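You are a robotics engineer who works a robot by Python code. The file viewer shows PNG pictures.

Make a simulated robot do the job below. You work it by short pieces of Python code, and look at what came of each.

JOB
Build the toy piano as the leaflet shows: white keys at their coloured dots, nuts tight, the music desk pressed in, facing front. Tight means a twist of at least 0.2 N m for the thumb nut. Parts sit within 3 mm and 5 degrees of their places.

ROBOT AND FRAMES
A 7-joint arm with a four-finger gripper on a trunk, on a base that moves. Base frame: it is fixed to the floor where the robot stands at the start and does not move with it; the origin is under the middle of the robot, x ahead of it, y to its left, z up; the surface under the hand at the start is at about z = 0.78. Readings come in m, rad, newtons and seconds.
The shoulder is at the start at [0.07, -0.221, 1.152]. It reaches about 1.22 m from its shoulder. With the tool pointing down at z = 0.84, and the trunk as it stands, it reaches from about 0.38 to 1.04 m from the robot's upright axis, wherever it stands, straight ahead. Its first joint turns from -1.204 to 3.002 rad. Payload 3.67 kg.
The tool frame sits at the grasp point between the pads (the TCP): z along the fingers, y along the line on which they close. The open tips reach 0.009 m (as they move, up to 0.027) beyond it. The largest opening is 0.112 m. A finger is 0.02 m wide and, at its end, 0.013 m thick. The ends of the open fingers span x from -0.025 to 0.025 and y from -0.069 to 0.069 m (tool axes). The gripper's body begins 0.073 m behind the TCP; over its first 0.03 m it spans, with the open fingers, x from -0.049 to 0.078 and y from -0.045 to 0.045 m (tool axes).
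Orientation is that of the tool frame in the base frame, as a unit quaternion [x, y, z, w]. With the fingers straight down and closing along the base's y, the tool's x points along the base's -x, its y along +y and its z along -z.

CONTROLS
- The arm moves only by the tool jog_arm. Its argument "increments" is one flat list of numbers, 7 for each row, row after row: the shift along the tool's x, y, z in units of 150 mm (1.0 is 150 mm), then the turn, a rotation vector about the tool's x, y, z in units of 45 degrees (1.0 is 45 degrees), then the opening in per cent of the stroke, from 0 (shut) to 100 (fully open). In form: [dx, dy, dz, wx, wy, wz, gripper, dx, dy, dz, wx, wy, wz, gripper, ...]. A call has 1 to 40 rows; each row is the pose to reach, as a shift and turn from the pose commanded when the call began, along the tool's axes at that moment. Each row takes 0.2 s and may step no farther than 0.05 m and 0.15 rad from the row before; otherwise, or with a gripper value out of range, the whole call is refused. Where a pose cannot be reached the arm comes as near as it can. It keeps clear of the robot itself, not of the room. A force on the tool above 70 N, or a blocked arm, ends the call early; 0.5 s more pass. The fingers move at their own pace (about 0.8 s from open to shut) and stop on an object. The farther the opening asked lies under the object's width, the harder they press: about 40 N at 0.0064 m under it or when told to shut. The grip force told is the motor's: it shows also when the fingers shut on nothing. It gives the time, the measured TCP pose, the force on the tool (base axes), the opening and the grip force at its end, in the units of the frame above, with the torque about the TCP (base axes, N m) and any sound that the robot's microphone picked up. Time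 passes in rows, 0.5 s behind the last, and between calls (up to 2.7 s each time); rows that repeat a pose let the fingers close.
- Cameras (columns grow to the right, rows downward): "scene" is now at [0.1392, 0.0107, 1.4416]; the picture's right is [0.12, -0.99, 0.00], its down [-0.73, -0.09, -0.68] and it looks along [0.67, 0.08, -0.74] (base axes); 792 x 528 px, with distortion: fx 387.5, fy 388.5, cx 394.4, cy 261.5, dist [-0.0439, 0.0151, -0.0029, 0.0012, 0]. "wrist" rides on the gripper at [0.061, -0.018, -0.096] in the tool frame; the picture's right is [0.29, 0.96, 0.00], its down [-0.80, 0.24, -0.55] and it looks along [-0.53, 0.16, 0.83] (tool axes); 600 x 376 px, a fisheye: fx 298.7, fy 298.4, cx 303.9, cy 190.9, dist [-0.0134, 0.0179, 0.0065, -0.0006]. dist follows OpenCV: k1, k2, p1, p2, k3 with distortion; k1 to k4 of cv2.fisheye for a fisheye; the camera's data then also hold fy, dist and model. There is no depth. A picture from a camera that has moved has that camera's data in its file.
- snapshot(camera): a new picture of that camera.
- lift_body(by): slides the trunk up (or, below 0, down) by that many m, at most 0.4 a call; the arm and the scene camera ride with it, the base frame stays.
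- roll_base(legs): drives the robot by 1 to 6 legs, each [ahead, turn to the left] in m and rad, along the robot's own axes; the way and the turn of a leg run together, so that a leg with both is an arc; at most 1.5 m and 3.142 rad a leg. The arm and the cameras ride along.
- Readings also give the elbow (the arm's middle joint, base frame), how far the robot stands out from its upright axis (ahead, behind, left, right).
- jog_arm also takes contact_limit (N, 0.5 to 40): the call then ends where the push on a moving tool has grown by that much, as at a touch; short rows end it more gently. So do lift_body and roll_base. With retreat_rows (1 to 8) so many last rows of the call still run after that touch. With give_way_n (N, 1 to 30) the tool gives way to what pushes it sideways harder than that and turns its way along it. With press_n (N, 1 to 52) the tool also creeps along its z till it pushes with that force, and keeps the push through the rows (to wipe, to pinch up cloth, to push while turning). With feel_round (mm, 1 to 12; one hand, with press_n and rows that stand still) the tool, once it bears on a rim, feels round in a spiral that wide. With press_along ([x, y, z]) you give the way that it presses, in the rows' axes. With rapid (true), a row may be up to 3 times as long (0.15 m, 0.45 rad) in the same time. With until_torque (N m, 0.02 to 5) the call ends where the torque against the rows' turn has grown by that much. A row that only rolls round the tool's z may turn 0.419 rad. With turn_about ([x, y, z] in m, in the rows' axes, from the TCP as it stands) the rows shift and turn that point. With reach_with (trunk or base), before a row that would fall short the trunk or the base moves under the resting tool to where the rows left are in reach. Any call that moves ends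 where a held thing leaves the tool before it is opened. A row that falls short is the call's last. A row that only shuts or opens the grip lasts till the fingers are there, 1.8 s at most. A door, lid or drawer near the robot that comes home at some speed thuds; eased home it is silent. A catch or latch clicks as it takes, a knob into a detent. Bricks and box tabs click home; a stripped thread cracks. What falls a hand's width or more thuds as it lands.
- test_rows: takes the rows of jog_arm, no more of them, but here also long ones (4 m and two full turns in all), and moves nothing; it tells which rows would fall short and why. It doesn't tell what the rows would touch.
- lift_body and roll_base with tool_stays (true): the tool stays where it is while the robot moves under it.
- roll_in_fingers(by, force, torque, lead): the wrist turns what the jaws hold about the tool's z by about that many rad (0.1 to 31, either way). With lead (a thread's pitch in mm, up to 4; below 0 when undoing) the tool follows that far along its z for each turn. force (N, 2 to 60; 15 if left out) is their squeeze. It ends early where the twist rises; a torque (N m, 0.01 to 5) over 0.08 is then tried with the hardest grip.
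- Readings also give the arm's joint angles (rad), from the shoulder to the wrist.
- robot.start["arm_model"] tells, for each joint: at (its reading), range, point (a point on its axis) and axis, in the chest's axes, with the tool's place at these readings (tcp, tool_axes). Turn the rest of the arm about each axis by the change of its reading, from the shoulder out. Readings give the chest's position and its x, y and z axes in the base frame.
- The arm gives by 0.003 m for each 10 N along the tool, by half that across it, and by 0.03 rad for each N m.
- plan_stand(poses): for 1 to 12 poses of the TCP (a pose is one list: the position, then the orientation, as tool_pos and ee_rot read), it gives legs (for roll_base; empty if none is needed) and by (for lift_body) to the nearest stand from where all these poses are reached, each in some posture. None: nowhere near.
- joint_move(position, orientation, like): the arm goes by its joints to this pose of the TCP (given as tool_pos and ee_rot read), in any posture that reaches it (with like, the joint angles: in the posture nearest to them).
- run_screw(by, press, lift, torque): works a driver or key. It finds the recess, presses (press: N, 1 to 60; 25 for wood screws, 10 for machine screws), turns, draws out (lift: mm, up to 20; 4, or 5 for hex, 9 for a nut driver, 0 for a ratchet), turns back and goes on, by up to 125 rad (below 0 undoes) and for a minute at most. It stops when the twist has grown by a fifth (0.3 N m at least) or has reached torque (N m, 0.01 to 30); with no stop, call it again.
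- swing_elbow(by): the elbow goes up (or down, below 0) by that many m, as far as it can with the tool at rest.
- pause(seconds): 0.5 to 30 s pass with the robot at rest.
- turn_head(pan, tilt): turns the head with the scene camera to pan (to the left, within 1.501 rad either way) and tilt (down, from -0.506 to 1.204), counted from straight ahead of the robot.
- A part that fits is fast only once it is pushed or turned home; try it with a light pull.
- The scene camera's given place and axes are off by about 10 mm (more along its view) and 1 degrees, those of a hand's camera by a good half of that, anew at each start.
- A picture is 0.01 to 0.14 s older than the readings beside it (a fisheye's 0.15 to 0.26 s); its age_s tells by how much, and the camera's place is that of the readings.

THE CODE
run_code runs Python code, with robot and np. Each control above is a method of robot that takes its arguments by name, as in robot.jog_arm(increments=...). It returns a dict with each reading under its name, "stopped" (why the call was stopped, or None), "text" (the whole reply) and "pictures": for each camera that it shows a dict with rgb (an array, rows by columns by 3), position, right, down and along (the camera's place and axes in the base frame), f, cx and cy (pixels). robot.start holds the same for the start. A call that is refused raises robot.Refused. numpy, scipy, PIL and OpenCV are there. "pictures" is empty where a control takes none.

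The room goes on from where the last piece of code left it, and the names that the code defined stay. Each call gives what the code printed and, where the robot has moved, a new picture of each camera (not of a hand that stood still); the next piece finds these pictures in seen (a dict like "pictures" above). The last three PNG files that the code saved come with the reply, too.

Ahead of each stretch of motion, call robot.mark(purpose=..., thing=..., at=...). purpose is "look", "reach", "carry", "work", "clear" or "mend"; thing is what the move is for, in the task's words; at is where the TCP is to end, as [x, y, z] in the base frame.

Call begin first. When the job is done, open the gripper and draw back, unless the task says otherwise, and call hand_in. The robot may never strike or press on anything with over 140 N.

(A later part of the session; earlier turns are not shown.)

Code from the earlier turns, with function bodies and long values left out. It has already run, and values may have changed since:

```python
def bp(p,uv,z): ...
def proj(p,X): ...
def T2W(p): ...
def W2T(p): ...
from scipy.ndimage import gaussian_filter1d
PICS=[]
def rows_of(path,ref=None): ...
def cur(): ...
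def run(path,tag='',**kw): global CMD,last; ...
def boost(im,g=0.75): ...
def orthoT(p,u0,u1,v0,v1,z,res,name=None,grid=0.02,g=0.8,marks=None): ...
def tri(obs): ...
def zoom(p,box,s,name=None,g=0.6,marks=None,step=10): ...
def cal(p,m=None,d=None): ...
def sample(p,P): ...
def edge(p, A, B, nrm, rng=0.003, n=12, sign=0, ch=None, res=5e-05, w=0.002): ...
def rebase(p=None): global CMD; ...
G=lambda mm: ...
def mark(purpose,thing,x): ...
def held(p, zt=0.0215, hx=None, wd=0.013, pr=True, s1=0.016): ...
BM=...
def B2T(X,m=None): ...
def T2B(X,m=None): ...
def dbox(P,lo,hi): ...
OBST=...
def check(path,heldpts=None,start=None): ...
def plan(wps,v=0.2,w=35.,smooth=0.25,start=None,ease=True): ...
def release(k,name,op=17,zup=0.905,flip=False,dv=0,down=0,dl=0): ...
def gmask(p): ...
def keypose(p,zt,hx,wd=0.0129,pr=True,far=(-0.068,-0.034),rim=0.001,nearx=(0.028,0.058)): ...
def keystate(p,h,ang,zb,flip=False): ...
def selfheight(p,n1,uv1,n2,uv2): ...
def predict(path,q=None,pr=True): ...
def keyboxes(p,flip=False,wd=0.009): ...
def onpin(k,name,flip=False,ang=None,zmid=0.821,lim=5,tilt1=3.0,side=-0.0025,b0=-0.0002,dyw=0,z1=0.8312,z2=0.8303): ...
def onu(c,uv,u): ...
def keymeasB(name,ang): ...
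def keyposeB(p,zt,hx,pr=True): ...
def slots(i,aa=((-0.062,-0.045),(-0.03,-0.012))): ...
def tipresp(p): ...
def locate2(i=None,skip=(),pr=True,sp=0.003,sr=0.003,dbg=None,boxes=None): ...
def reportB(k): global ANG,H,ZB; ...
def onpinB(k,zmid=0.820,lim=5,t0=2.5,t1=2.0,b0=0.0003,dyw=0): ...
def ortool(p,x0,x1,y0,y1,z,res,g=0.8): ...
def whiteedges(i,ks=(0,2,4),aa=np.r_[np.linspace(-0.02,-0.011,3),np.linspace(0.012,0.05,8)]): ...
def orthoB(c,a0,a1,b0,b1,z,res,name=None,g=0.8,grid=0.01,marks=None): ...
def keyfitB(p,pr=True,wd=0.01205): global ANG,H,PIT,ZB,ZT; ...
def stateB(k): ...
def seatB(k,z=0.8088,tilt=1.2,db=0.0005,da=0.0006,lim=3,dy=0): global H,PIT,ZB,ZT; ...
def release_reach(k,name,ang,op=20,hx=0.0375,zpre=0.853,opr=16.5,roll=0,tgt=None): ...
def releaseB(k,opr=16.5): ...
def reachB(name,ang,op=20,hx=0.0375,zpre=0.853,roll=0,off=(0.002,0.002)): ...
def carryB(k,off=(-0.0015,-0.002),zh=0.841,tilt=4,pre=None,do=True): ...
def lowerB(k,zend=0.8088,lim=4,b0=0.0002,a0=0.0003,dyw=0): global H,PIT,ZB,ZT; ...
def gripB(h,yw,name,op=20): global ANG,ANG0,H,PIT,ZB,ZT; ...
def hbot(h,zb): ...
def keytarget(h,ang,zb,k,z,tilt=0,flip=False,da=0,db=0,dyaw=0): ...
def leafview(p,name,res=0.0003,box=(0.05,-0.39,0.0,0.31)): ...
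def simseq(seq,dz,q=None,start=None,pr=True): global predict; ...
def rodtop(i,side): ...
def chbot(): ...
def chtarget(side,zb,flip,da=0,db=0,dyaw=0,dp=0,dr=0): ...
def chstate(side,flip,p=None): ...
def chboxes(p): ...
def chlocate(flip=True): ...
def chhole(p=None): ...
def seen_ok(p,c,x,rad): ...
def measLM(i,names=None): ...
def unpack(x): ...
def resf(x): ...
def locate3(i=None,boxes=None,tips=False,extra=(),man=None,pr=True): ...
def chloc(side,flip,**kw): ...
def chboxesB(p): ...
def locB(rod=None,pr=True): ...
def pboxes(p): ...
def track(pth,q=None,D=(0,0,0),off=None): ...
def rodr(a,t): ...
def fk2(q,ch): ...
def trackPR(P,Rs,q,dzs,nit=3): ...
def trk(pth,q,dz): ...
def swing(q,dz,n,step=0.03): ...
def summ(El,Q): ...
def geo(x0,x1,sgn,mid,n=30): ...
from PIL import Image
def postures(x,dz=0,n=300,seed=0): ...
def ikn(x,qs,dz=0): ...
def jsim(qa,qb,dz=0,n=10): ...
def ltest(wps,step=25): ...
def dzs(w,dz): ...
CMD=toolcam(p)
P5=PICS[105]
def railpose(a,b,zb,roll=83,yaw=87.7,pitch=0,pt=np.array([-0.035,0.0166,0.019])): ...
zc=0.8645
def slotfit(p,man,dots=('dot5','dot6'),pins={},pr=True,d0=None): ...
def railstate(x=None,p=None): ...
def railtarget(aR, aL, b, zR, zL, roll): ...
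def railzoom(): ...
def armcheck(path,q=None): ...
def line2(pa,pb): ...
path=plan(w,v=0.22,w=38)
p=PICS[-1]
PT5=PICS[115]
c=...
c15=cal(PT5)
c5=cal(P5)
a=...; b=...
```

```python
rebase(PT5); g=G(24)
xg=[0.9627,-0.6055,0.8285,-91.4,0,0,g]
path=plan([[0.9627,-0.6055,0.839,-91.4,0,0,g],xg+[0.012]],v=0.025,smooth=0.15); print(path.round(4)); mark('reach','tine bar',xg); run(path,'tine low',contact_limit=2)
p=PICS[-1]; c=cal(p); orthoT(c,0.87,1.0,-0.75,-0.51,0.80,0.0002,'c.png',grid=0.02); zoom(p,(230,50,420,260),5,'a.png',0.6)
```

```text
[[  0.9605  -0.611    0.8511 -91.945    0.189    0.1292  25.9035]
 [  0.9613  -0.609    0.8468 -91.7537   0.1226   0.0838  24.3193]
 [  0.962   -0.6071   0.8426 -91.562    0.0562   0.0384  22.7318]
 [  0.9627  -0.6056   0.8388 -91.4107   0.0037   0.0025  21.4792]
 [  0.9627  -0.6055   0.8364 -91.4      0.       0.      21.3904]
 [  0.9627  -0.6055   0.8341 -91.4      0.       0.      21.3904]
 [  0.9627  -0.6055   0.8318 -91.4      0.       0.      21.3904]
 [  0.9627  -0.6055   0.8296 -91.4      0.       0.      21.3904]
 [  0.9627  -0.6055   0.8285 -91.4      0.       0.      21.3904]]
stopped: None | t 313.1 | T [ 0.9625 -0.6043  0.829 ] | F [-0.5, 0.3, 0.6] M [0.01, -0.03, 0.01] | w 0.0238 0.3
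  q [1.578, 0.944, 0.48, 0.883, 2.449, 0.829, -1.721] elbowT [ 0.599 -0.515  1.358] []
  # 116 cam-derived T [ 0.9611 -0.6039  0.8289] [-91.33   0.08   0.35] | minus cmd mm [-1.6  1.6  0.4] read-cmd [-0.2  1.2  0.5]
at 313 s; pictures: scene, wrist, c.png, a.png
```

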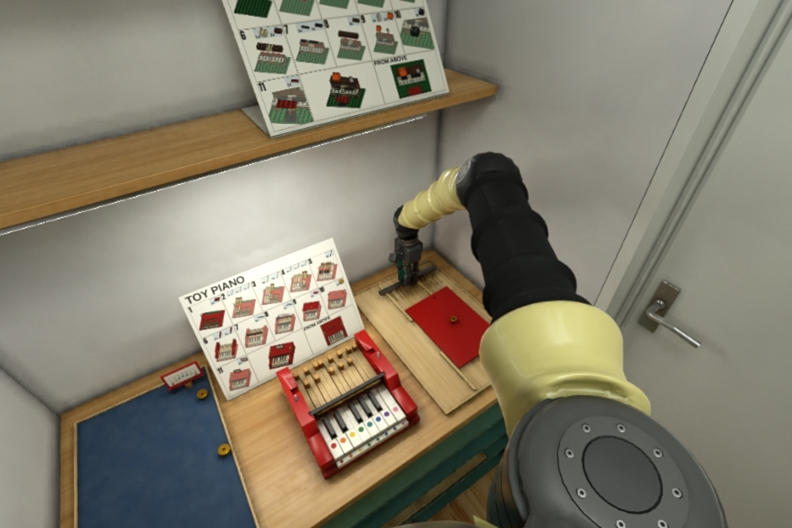

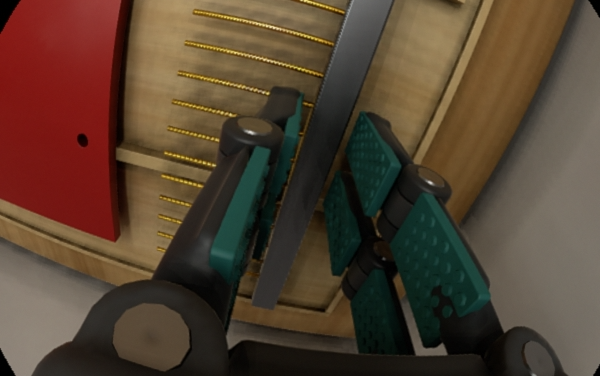

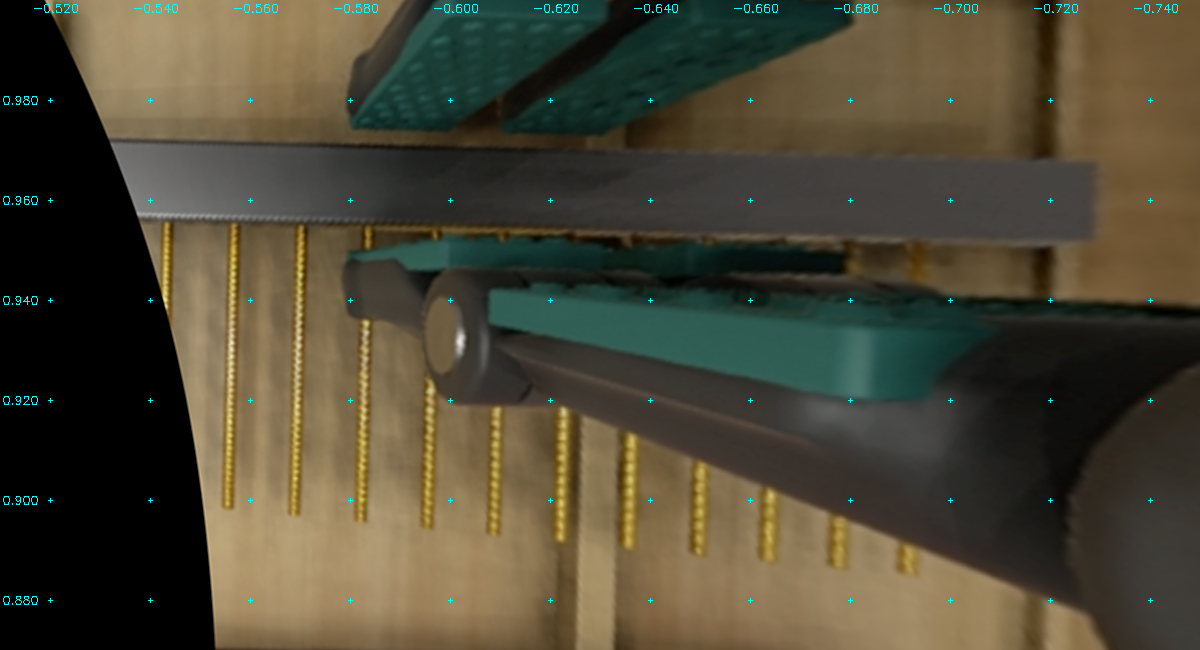

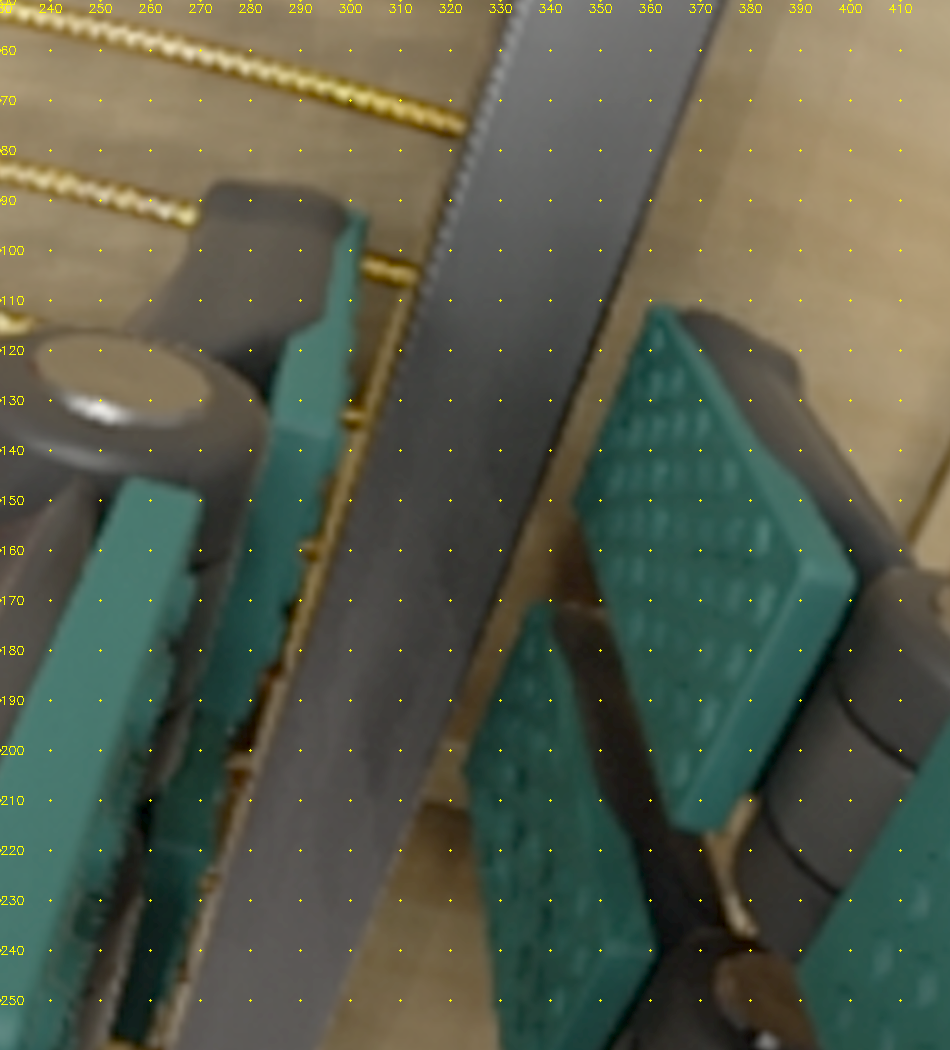

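```python
rebase(); x0=cur(); x0[3:6]=[-91.4,0,0]; x0[0]=0.962
path=np.array([x0+[0,0,-dz,0,0,0,0] for dz in(0.001,0.002,0.003,0.004,0.005)]); mark('reach','tine bar',path[-1]); run(path,'tine low2',contact_limit=1.5)
p=PICS[-1]; c=cal(p); orthoT(c,0.87,1.0,-0.75,-0.51,0.80,0.0002,'c.png',grid=0.02); zoom(p,(230,50,420,260),5,'a.png',0.6);
```

```text
stopped: stopped in row 2: the force on the tool changed by as much as was asked; the commanded pose now lies on the row's line, as far along as the tool got | t 314.3 | T [ 0.9632 -0.6036  0.8295] | F [0.3, 1.3, 0.9] M [0.03, 0.04, 0.0] | w 0.0238 0.1
  q [1.58, 0.946, 0.482, 0.885, 2.449, 0.824, -1.721] elbowT [ 0.6   -0.516  1.357] []
time_s: 314.3
tool_pos: [1.095, -0.3052, 0.8295]
ee_rot: [0.608, 0.794, 0.0, -0.001]
force: [0.3, 1.3, 0.9]
moment: [0.03, 0.04, 0.0]
gripper_width: 0.0238
gripper_force: 0.1
joint angles: [1.58, 0.946, 0.482, 0.885, 2.449, 0.824, -1.721]
elbow: [0.7223, -0.3244, 1.3567]
joints allow a turn about the tool's z of: [4.887, -1.396]
trunk travel left (down, up): [-0.835, 0.005]
robot x, y, heading: [0.0613, 0.018, 0.54]
stands out: [0.784, 0.28, 0.3, 0.873]
chest position: [0.063, 0.0166, 1.3859]
chest axes: [[0.856, 0.517, -0.0001], [-0.517, 0.856, 0.0012], [0.0008, -0.001, 1.0]]
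head pan, tilt: [-0.852, 0.7]
stopped in row 2: the force on the tool changed by as much as was asked; the commanded pose now lies on the row's line, as far along as the tool got
  # 117 cam-derived T [ 0.9613 -0.6033  0.8284] [-91.37  -0.13   0.09] | minus cmd mm [0. 0. 0.] read-cmd [ 1.9 -0.3  1.1]
at 314 s; pictures: scene, wrist, c.png, a.png
```

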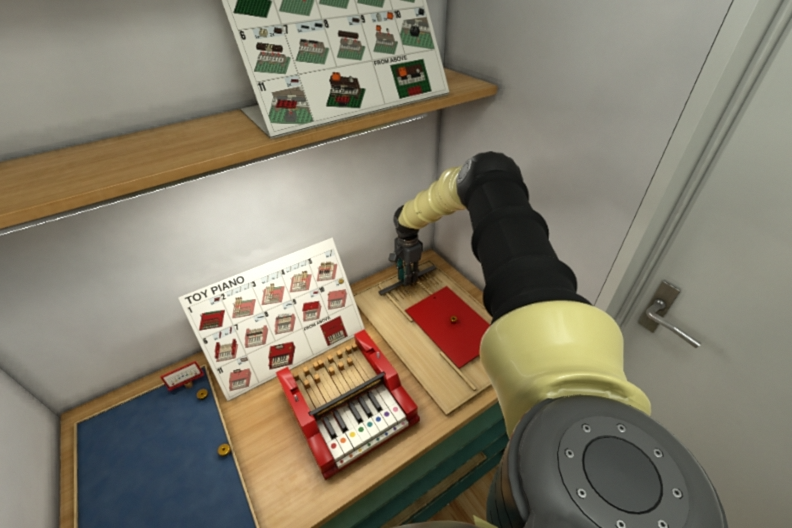

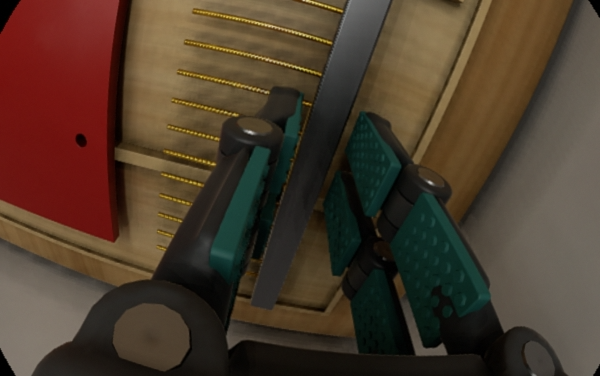

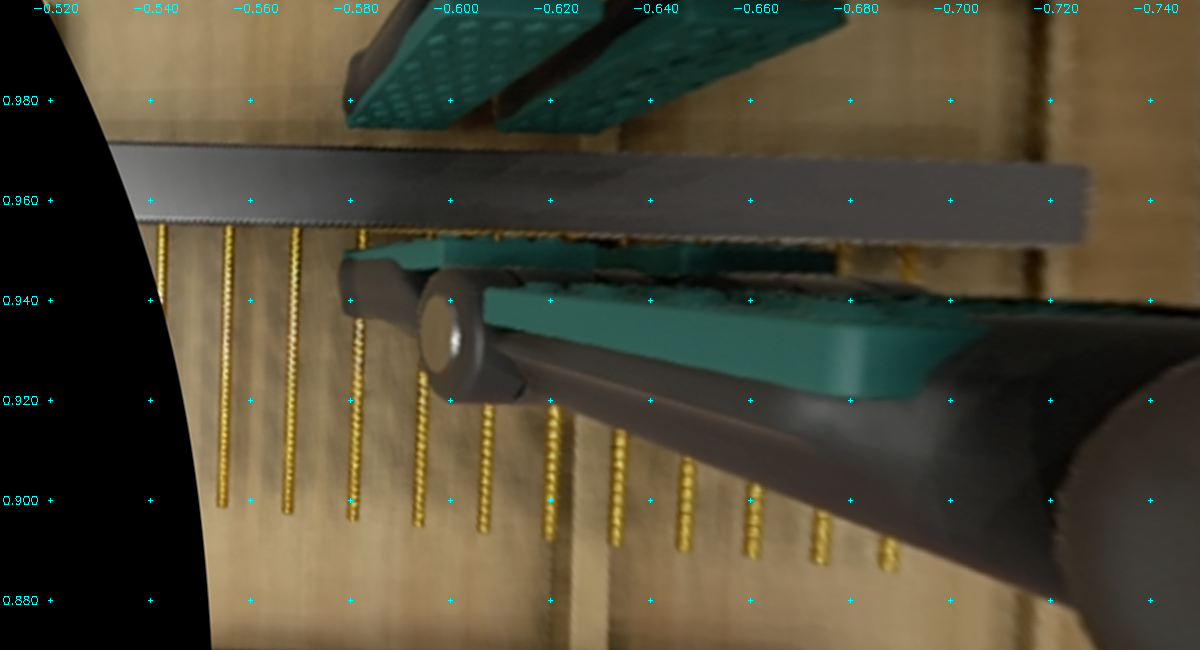

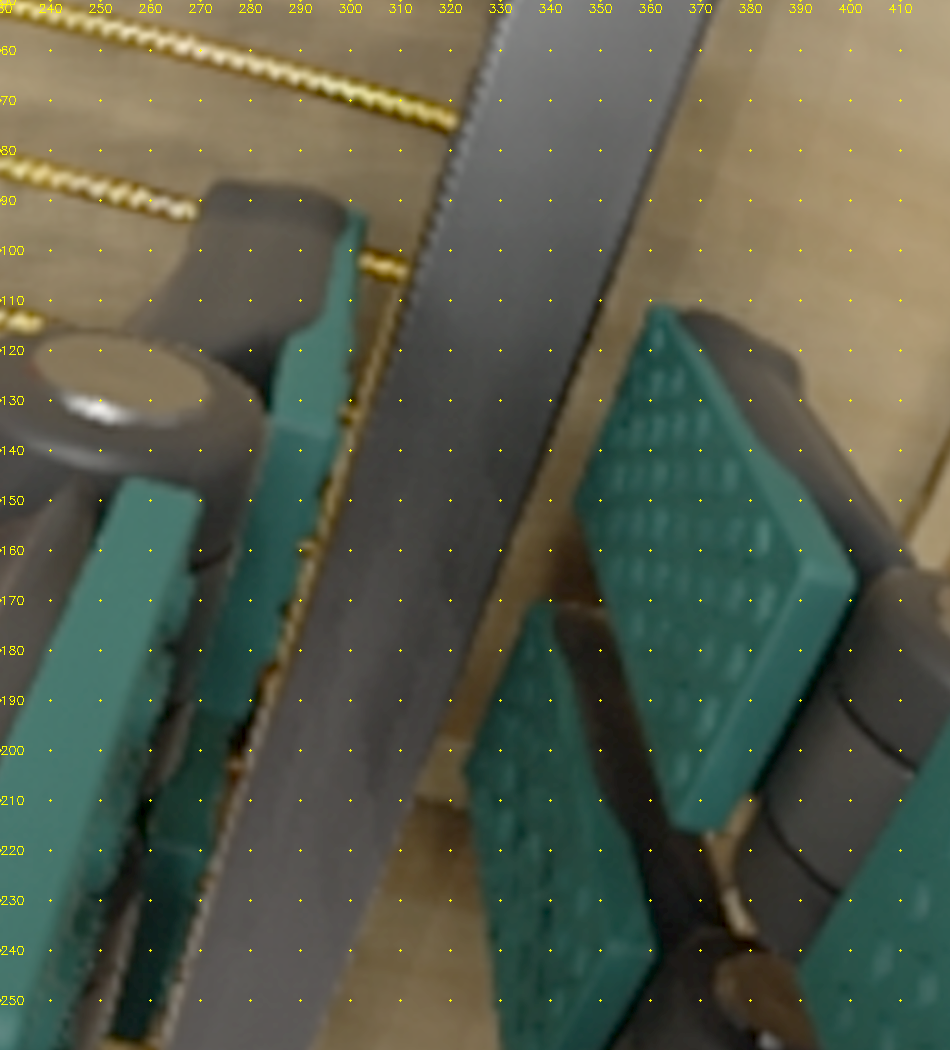

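```python
def tinex(p,y,z):
    q=held(p); xs=np.arange(0.075,-0.10,-0.00005); P=np.stack([np.tile(xs,(9,1)),y+np.linspace(-0.0015,0.0015,9)[:,None]+0*xs,np.full((9,len(xs)),z)],-1)
    im=sample(q,P).mean(0); sc=gaussian_filter1d((im[:,0]+im[:,1])/2-1.5*im[:,2],12); sc-=gaussian_filter1d(sc,100)
    from scipy.signal import find_peaks
    k,_=find_peaks(sc,distance=200,prominence=8); return xs[k]
for i,z in((115,0.053),(116,0.029),(117,0.029)):
    x=tinex(PICS[i],-0.058,z); print(i,(x*1e3).round(1),(-np.diff(x)*1e3).round(2))
print(np.diff([BM['p%d'%k] for k in range(13)]).round(5))
r=robot.snapshot(camera='wrist'); print(r.keys())
```

```text
115 [ 42.2  28.8  15.1   1.6 -12.  -25.4 -39.8] [13.35 13.7  13.5  13.65 13.4  14.4 ]
116 [ 47.   33.8  20.5   7.1  -6.2 -19.3 -33.  -47.1 -60.4] [13.2  13.3  13.35 13.3  13.15 13.7  14.1  13.3 ]
117 [ 47.3  34.1  21.1   7.8  -5.4 -18.5 -32.  -45.8 -59.3] [13.2  13.05 13.25 13.2  13.1  13.55 13.75 13.5 ]
[-0.0143 -0.0143 -0.0144 -0.0145 -0.014  -0.0137 -0.0137 -0.0137 -0.0137 -0.0137 -0.0137 -0.0188]
dict_keys(['stopped', 'text', 'taken', 'pictures'])
at 314 s; pictures: none, as the robot has not moved
```

```python
x0=cur(); x0[2]+=0.0005; x0[3:6]=[-91.4,0,0]; x1=x0.copy(); x1[6]=G(8)
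path=np.array([x0,x1,x1]); mark('reach','tine bar',x1); run(path,'tine grip')
p=PICS[-1]; c=cal(p); orthoT(c,0.87,1.0,-0.75,-0.51,0.80,0.0002,'c.png',grid=0.02); zoom(p,(230,50,420,260),5,'a.png',0.6);
```

```text
stopped: None | t 315.2 | T [ 0.9616 -0.6029  0.8293] | F [0.4, -0.6, 0.0] M [-0.02, 0.05, 0.03] | w 0.0161 32.9
  q [1.588, 0.948, 0.475, 0.897, 2.438, 0.812, -1.71] elbowT [ 0.599 -0.516  1.36 ] ['mean force: [-0.84, 0.32, 0.81]']
  # 118 cam-derived T [ 0.9619 -0.6024  0.8278] [-91.34   0.16  -0.2 ] | minus cmd mm [ 0.6  0.9 -1.1] read-cmd [0.2 0.4 0.4]
at 315 s; pictures: scene, wrist, c.png, a.png
```

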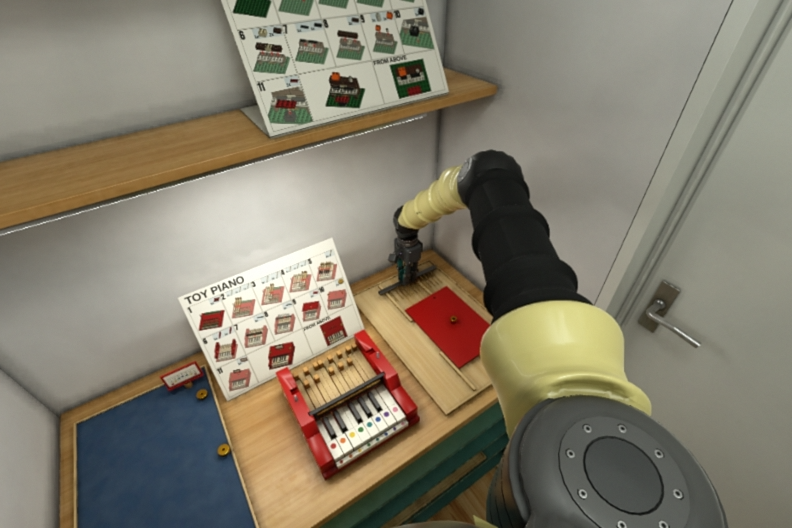

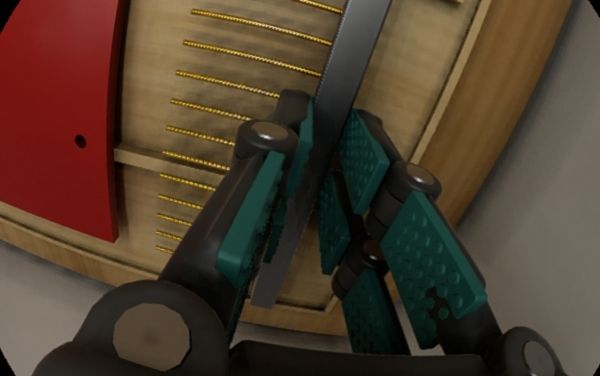

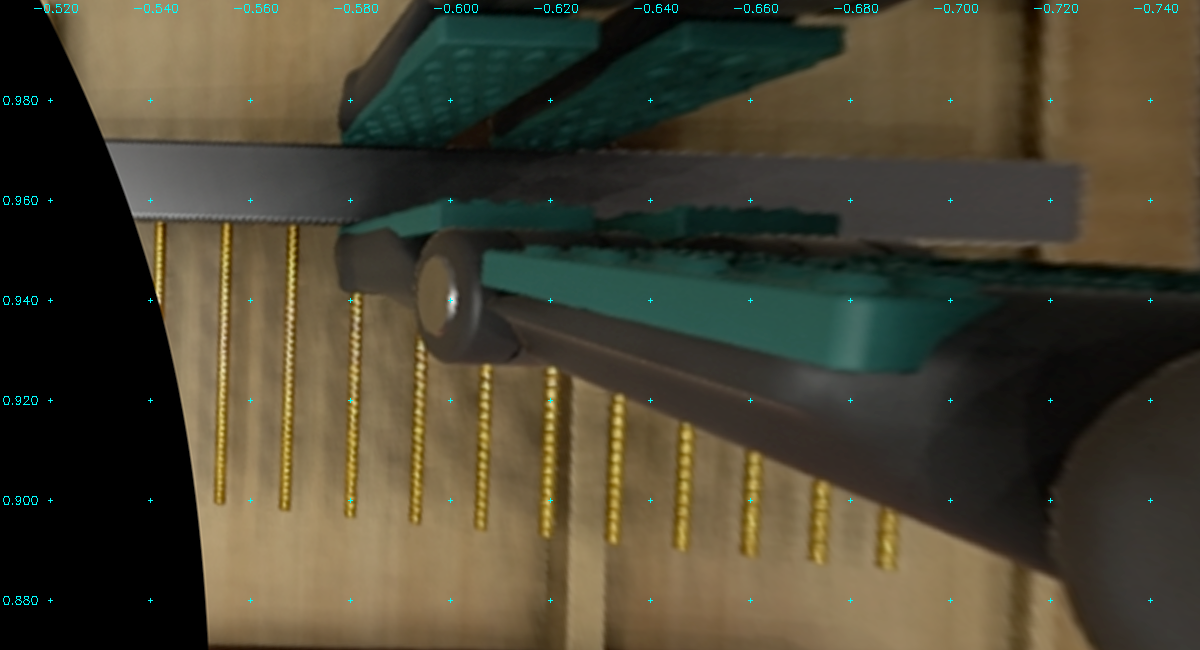

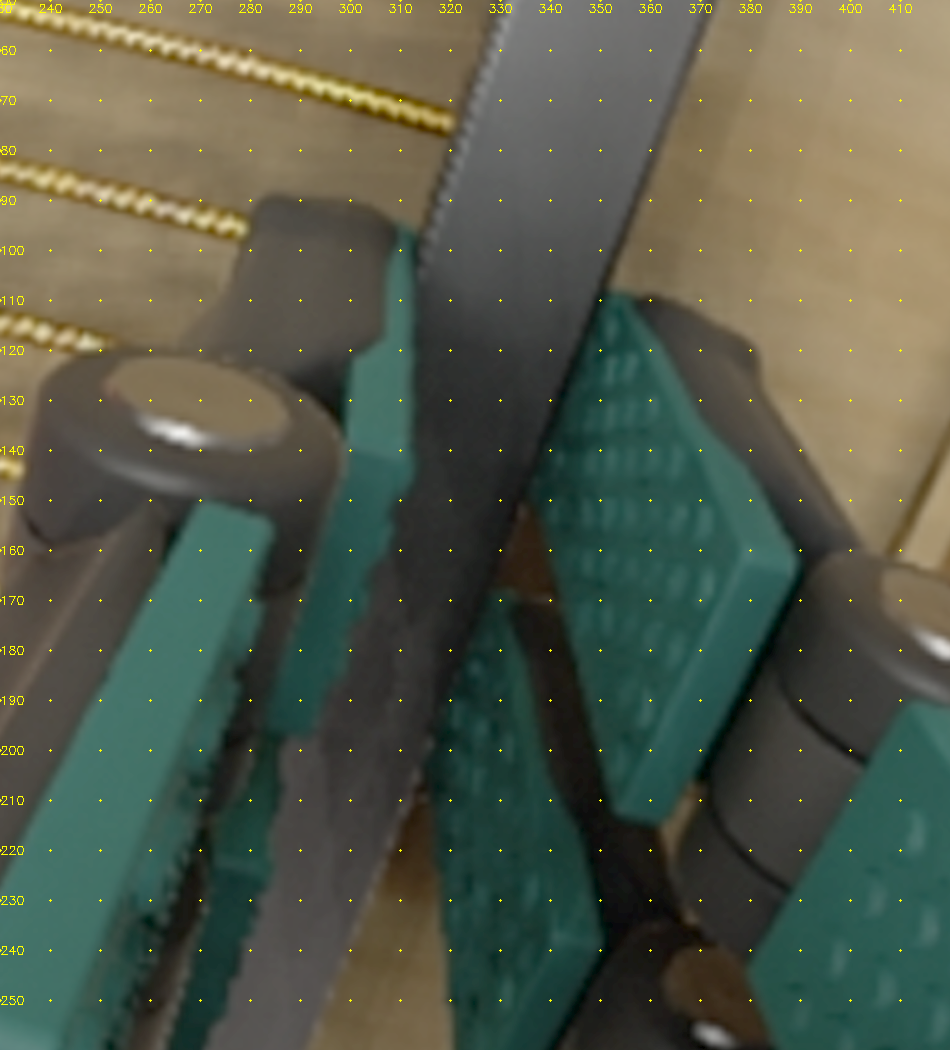

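```python
g=G(8); x0=cur()
path=plan([[x0[0]-0.001,x0[1],0.838,-91.4,0,0,g,0.03],[0.945,-0.602,0.865,-91.4,0,0,g]],v=0.08,smooth=0.2); mark('carry','tine bar',path[-1]); run(path,'tine lifted')
p=PICS[-1]; Image.fromarray(np.hstack([ortool(PICS[118],-0.13,0.085,-0.085,0.02,0.026,0.0002),ortool(p,-0.13,0.085,-0.085,0.02,0.026,0.0002)])).save('a.png')
```

```text
stopped: None | t 317.7 | T [ 0.9464 -0.6007  0.8653] | F [0.1, -0.2, -2.4] M [0.03, 0.0, 0.0] | w 0.0161 33.6
  q [1.805, 0.998, 0.351, 1.115, 2.297, 0.775, -1.562] elbowT [ 0.58  -0.541  1.422] []
  # 119 cam-derived T [ 0.9448 -0.6006  0.8648] [-91.39  -0.05  -0.36] | minus cmd mm [-0.2  1.4 -0.2] read-cmd [1.4 1.3 0.3]
at 318 s; pictures: scene, wrist, a.png
```

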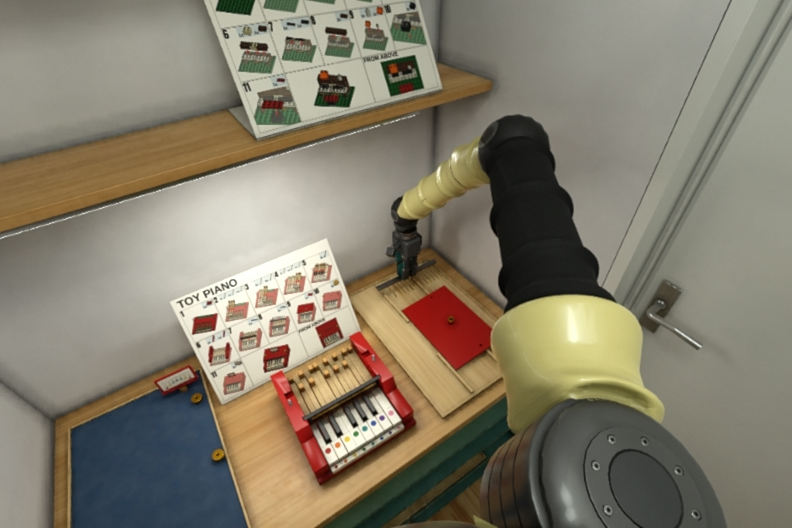

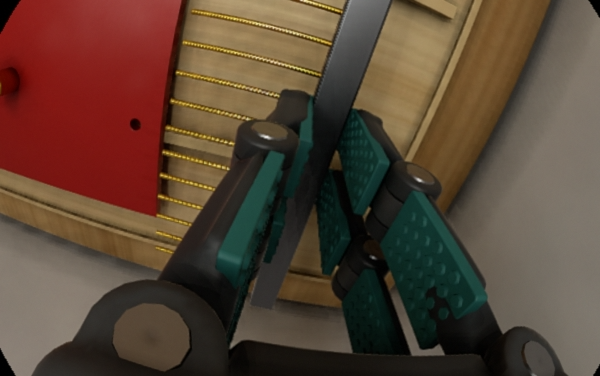

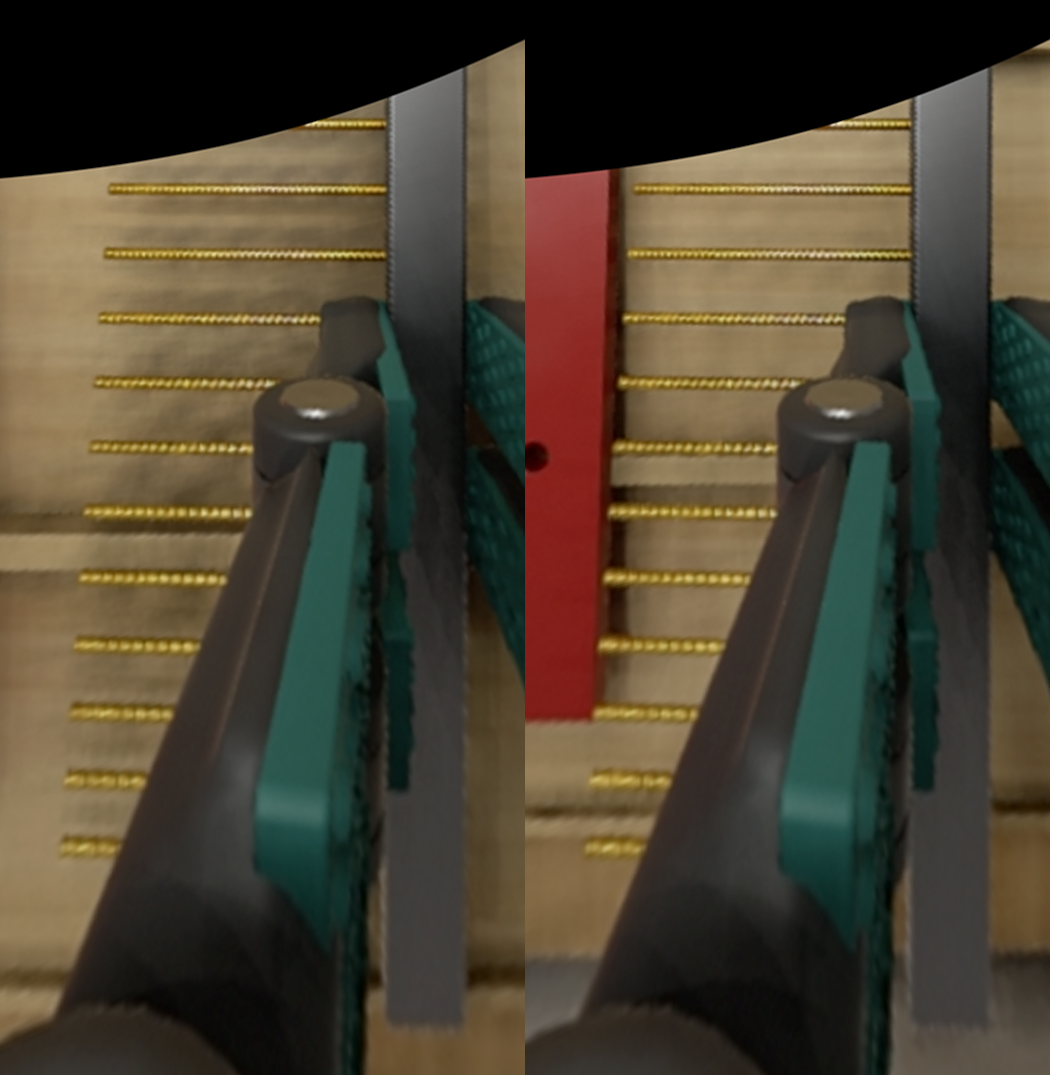

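```python
TP=np.array([[x,y,z] for x in np.linspace(-0.119,0.116,25) for y in(-0.008,0.008) for z in(0.024,0.037)]+[[x,y,0.033] for x in np.linspace(-0.09,0.085,12) for y in(-0.03,-0.055,-0.075)])
OBST['hammers']=lambda Q:dbox(T2B(Q),[0.086,-0.095,0.79],[0.14,0.095,0.845])
xh=np.r_[B2T([0.0735,-0.0012,0.913]),-272.3,0,0,g]; print(xh)
w=[[0.84,-0.56,0.905,-110,0,0,g],[0.755,-0.42,0.945,-185,0,0,g],[xh[0],xh[1],0.945,-272.3,0,0,g],list(xh)+[0.06]]
path=plan(w,v=0.18,w=38); check(path,TP); El,Q=armcheck(path)
pp=np.vstack([path,xh-[0,0,0.028,0,0,0,0]]); print(robot.test_rows(increments=rows_of(pp,CMD))['text'])
```

```text
[   0.749    -0.2188    0.913  -272.3       0.        0.        7.1301]
rows 30 clearance mm: {'hand-rodR': (32, 19.0), 'held-rodL': (17, 28.5), 'held-rodR': (17, 27.6), 'held-cheekR': (11, 30.0), 'held-cheekL': (11, 30.0), 'held-lid': (23, 0.0), 'held-hammers': (31, 30.0)}
elbow end [ 0.667 -0.203  1.61 ] min v -0.592 max u 0.667 q end [ 2.1   0.17 -0.16  1.99  3.51  0.1   1.28] limit margin [ 0.7   0.55  2.25  0.49 -0.65  1.24  1.5 ]
forearm clearance {'shelf': (np.float64(0.075), 29), 'wallR': (np.float64(0.135), 3), 'wallB': (np.float64(0.074), 0)}
every row is in reach
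at 318 s; pictures: scene, wrist
```

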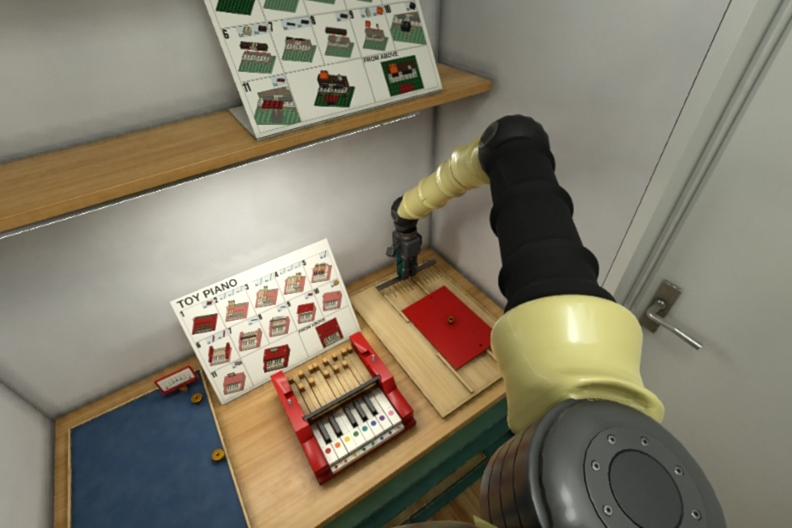

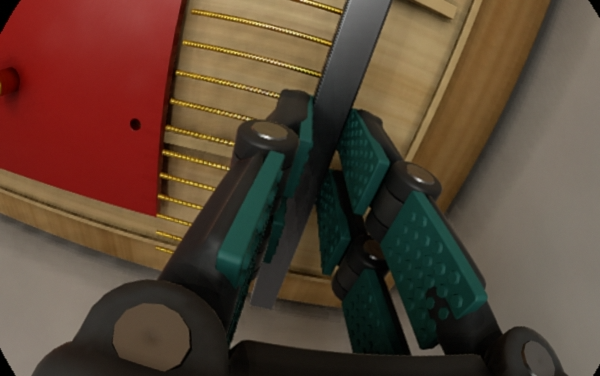

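```python
mark('carry','tine bar',path[-1]); run(path,'tine hover')
p=PICS[-1]; Image.fromarray(boost(p['rgb'],0.7)).resize((1500,940),Image.LANCZOS).save('a.png')
```

```text
stopped: None | t 324.8 | T [ 0.7488 -0.2194  0.9127] | F [-0.3, -0.7, -3.5] M [-0.01, 0.02, -0.02] | w 0.0161 34.0
  q [2.103, 0.319, -0.099, 1.974, 2.499, 0.119, 2.176] elbowT [ 0.661 -0.247  1.604] []
  # 120 cam-derived T [ 0.7486 -0.2176  0.9126] [-272.16    0.17    0.32] | minus cmd mm [-0.3  1.2 -0.4] read-cmd [-0.1 -0.6 -0.3]
at 325 s; pictures: scene, wrist, a.png
```

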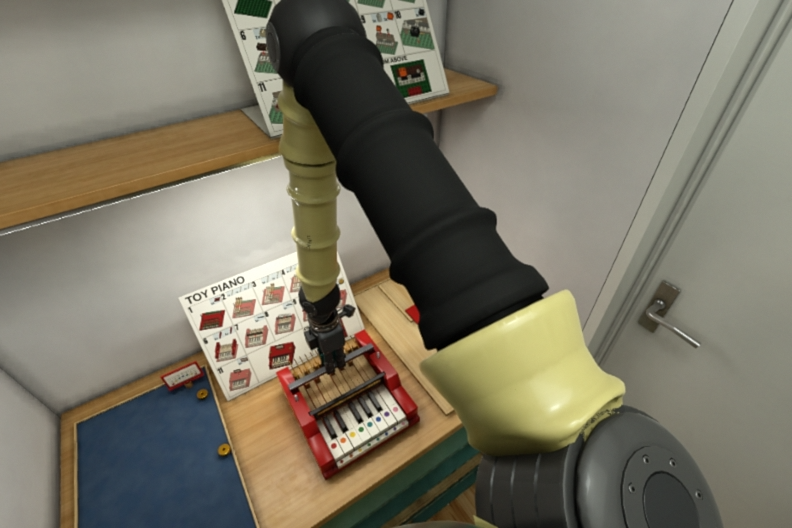

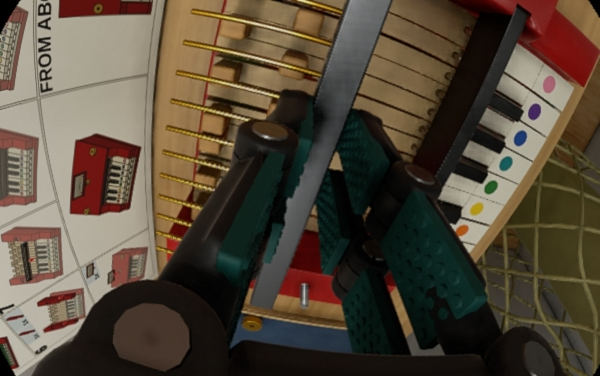

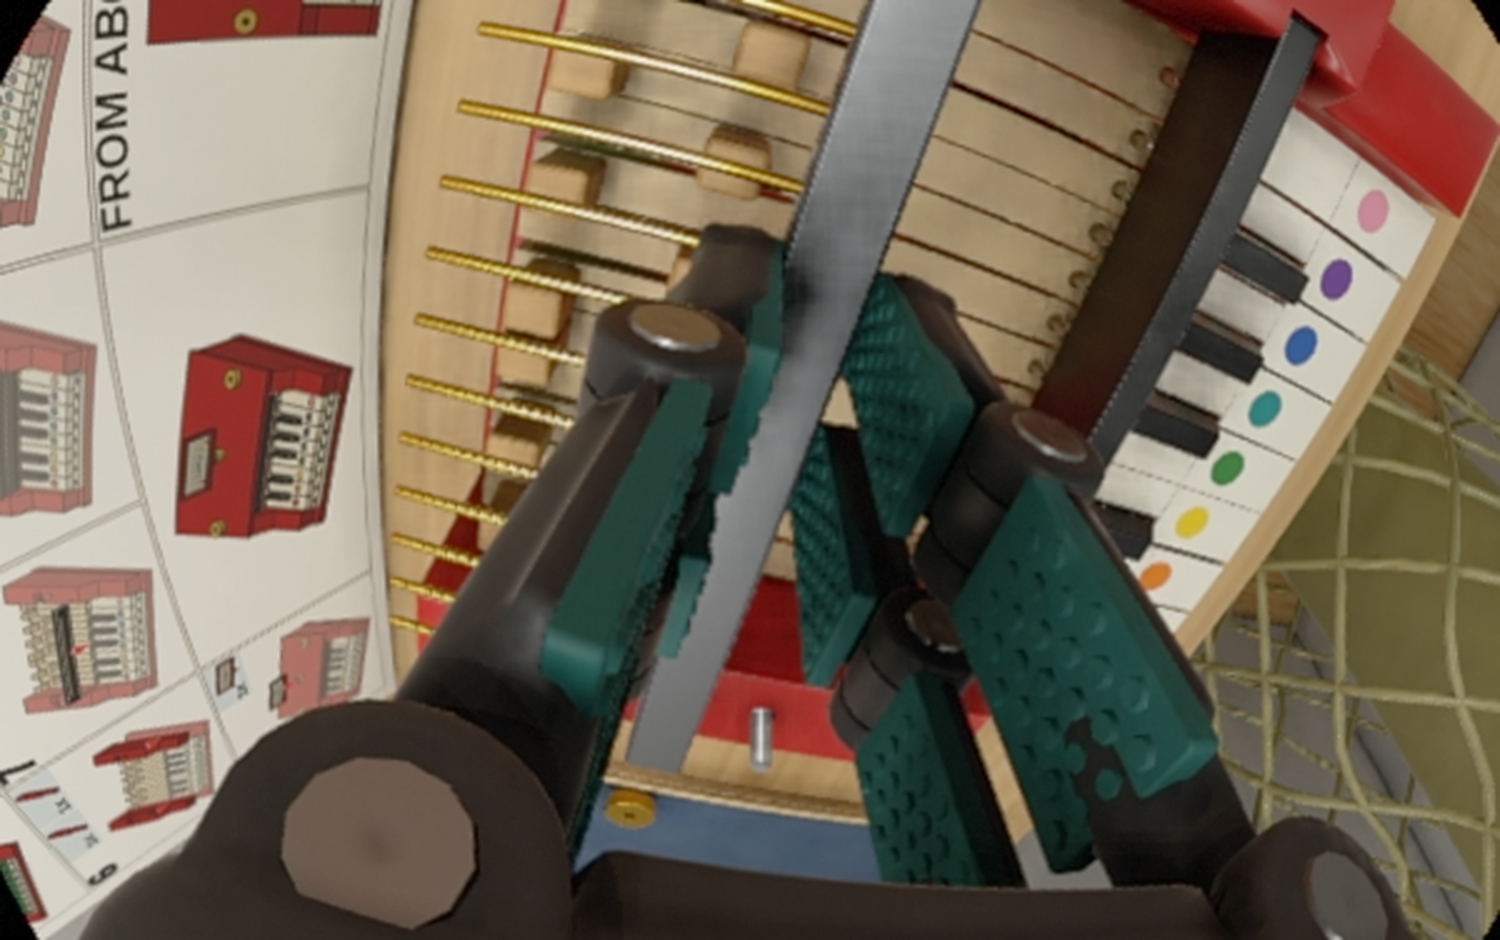

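```python
P20=PICS[120]
c3=cal(PICS[103]); a=orthoB(c3,0.035,0.095,0.09,0.135,zc,0.00007,grid=0.005); b=orthoB(c3,0.035,0.095,-0.135,-0.09,zc,0.00007,grid=0.005); d=orthoB(cal(PICS[97]),0.035,0.095,-0.135,-0.09,zc,0.00007,grid=0.005)
Image.fromarray(np.hstack([a,b,d])).save('a.png')
a=zoom(P20,(235,230,345,320),8,None,0.6); b=zoom(P20,(470,0,580,90),8,None,0.6); Image.fromarray(np.hstack([a,b])).save('b.png')
zoom(P20,(440,60,580,250),5,'c.png',0.8);
```

```text
at 325 s; pictures: a.png, b.png, c.png
```

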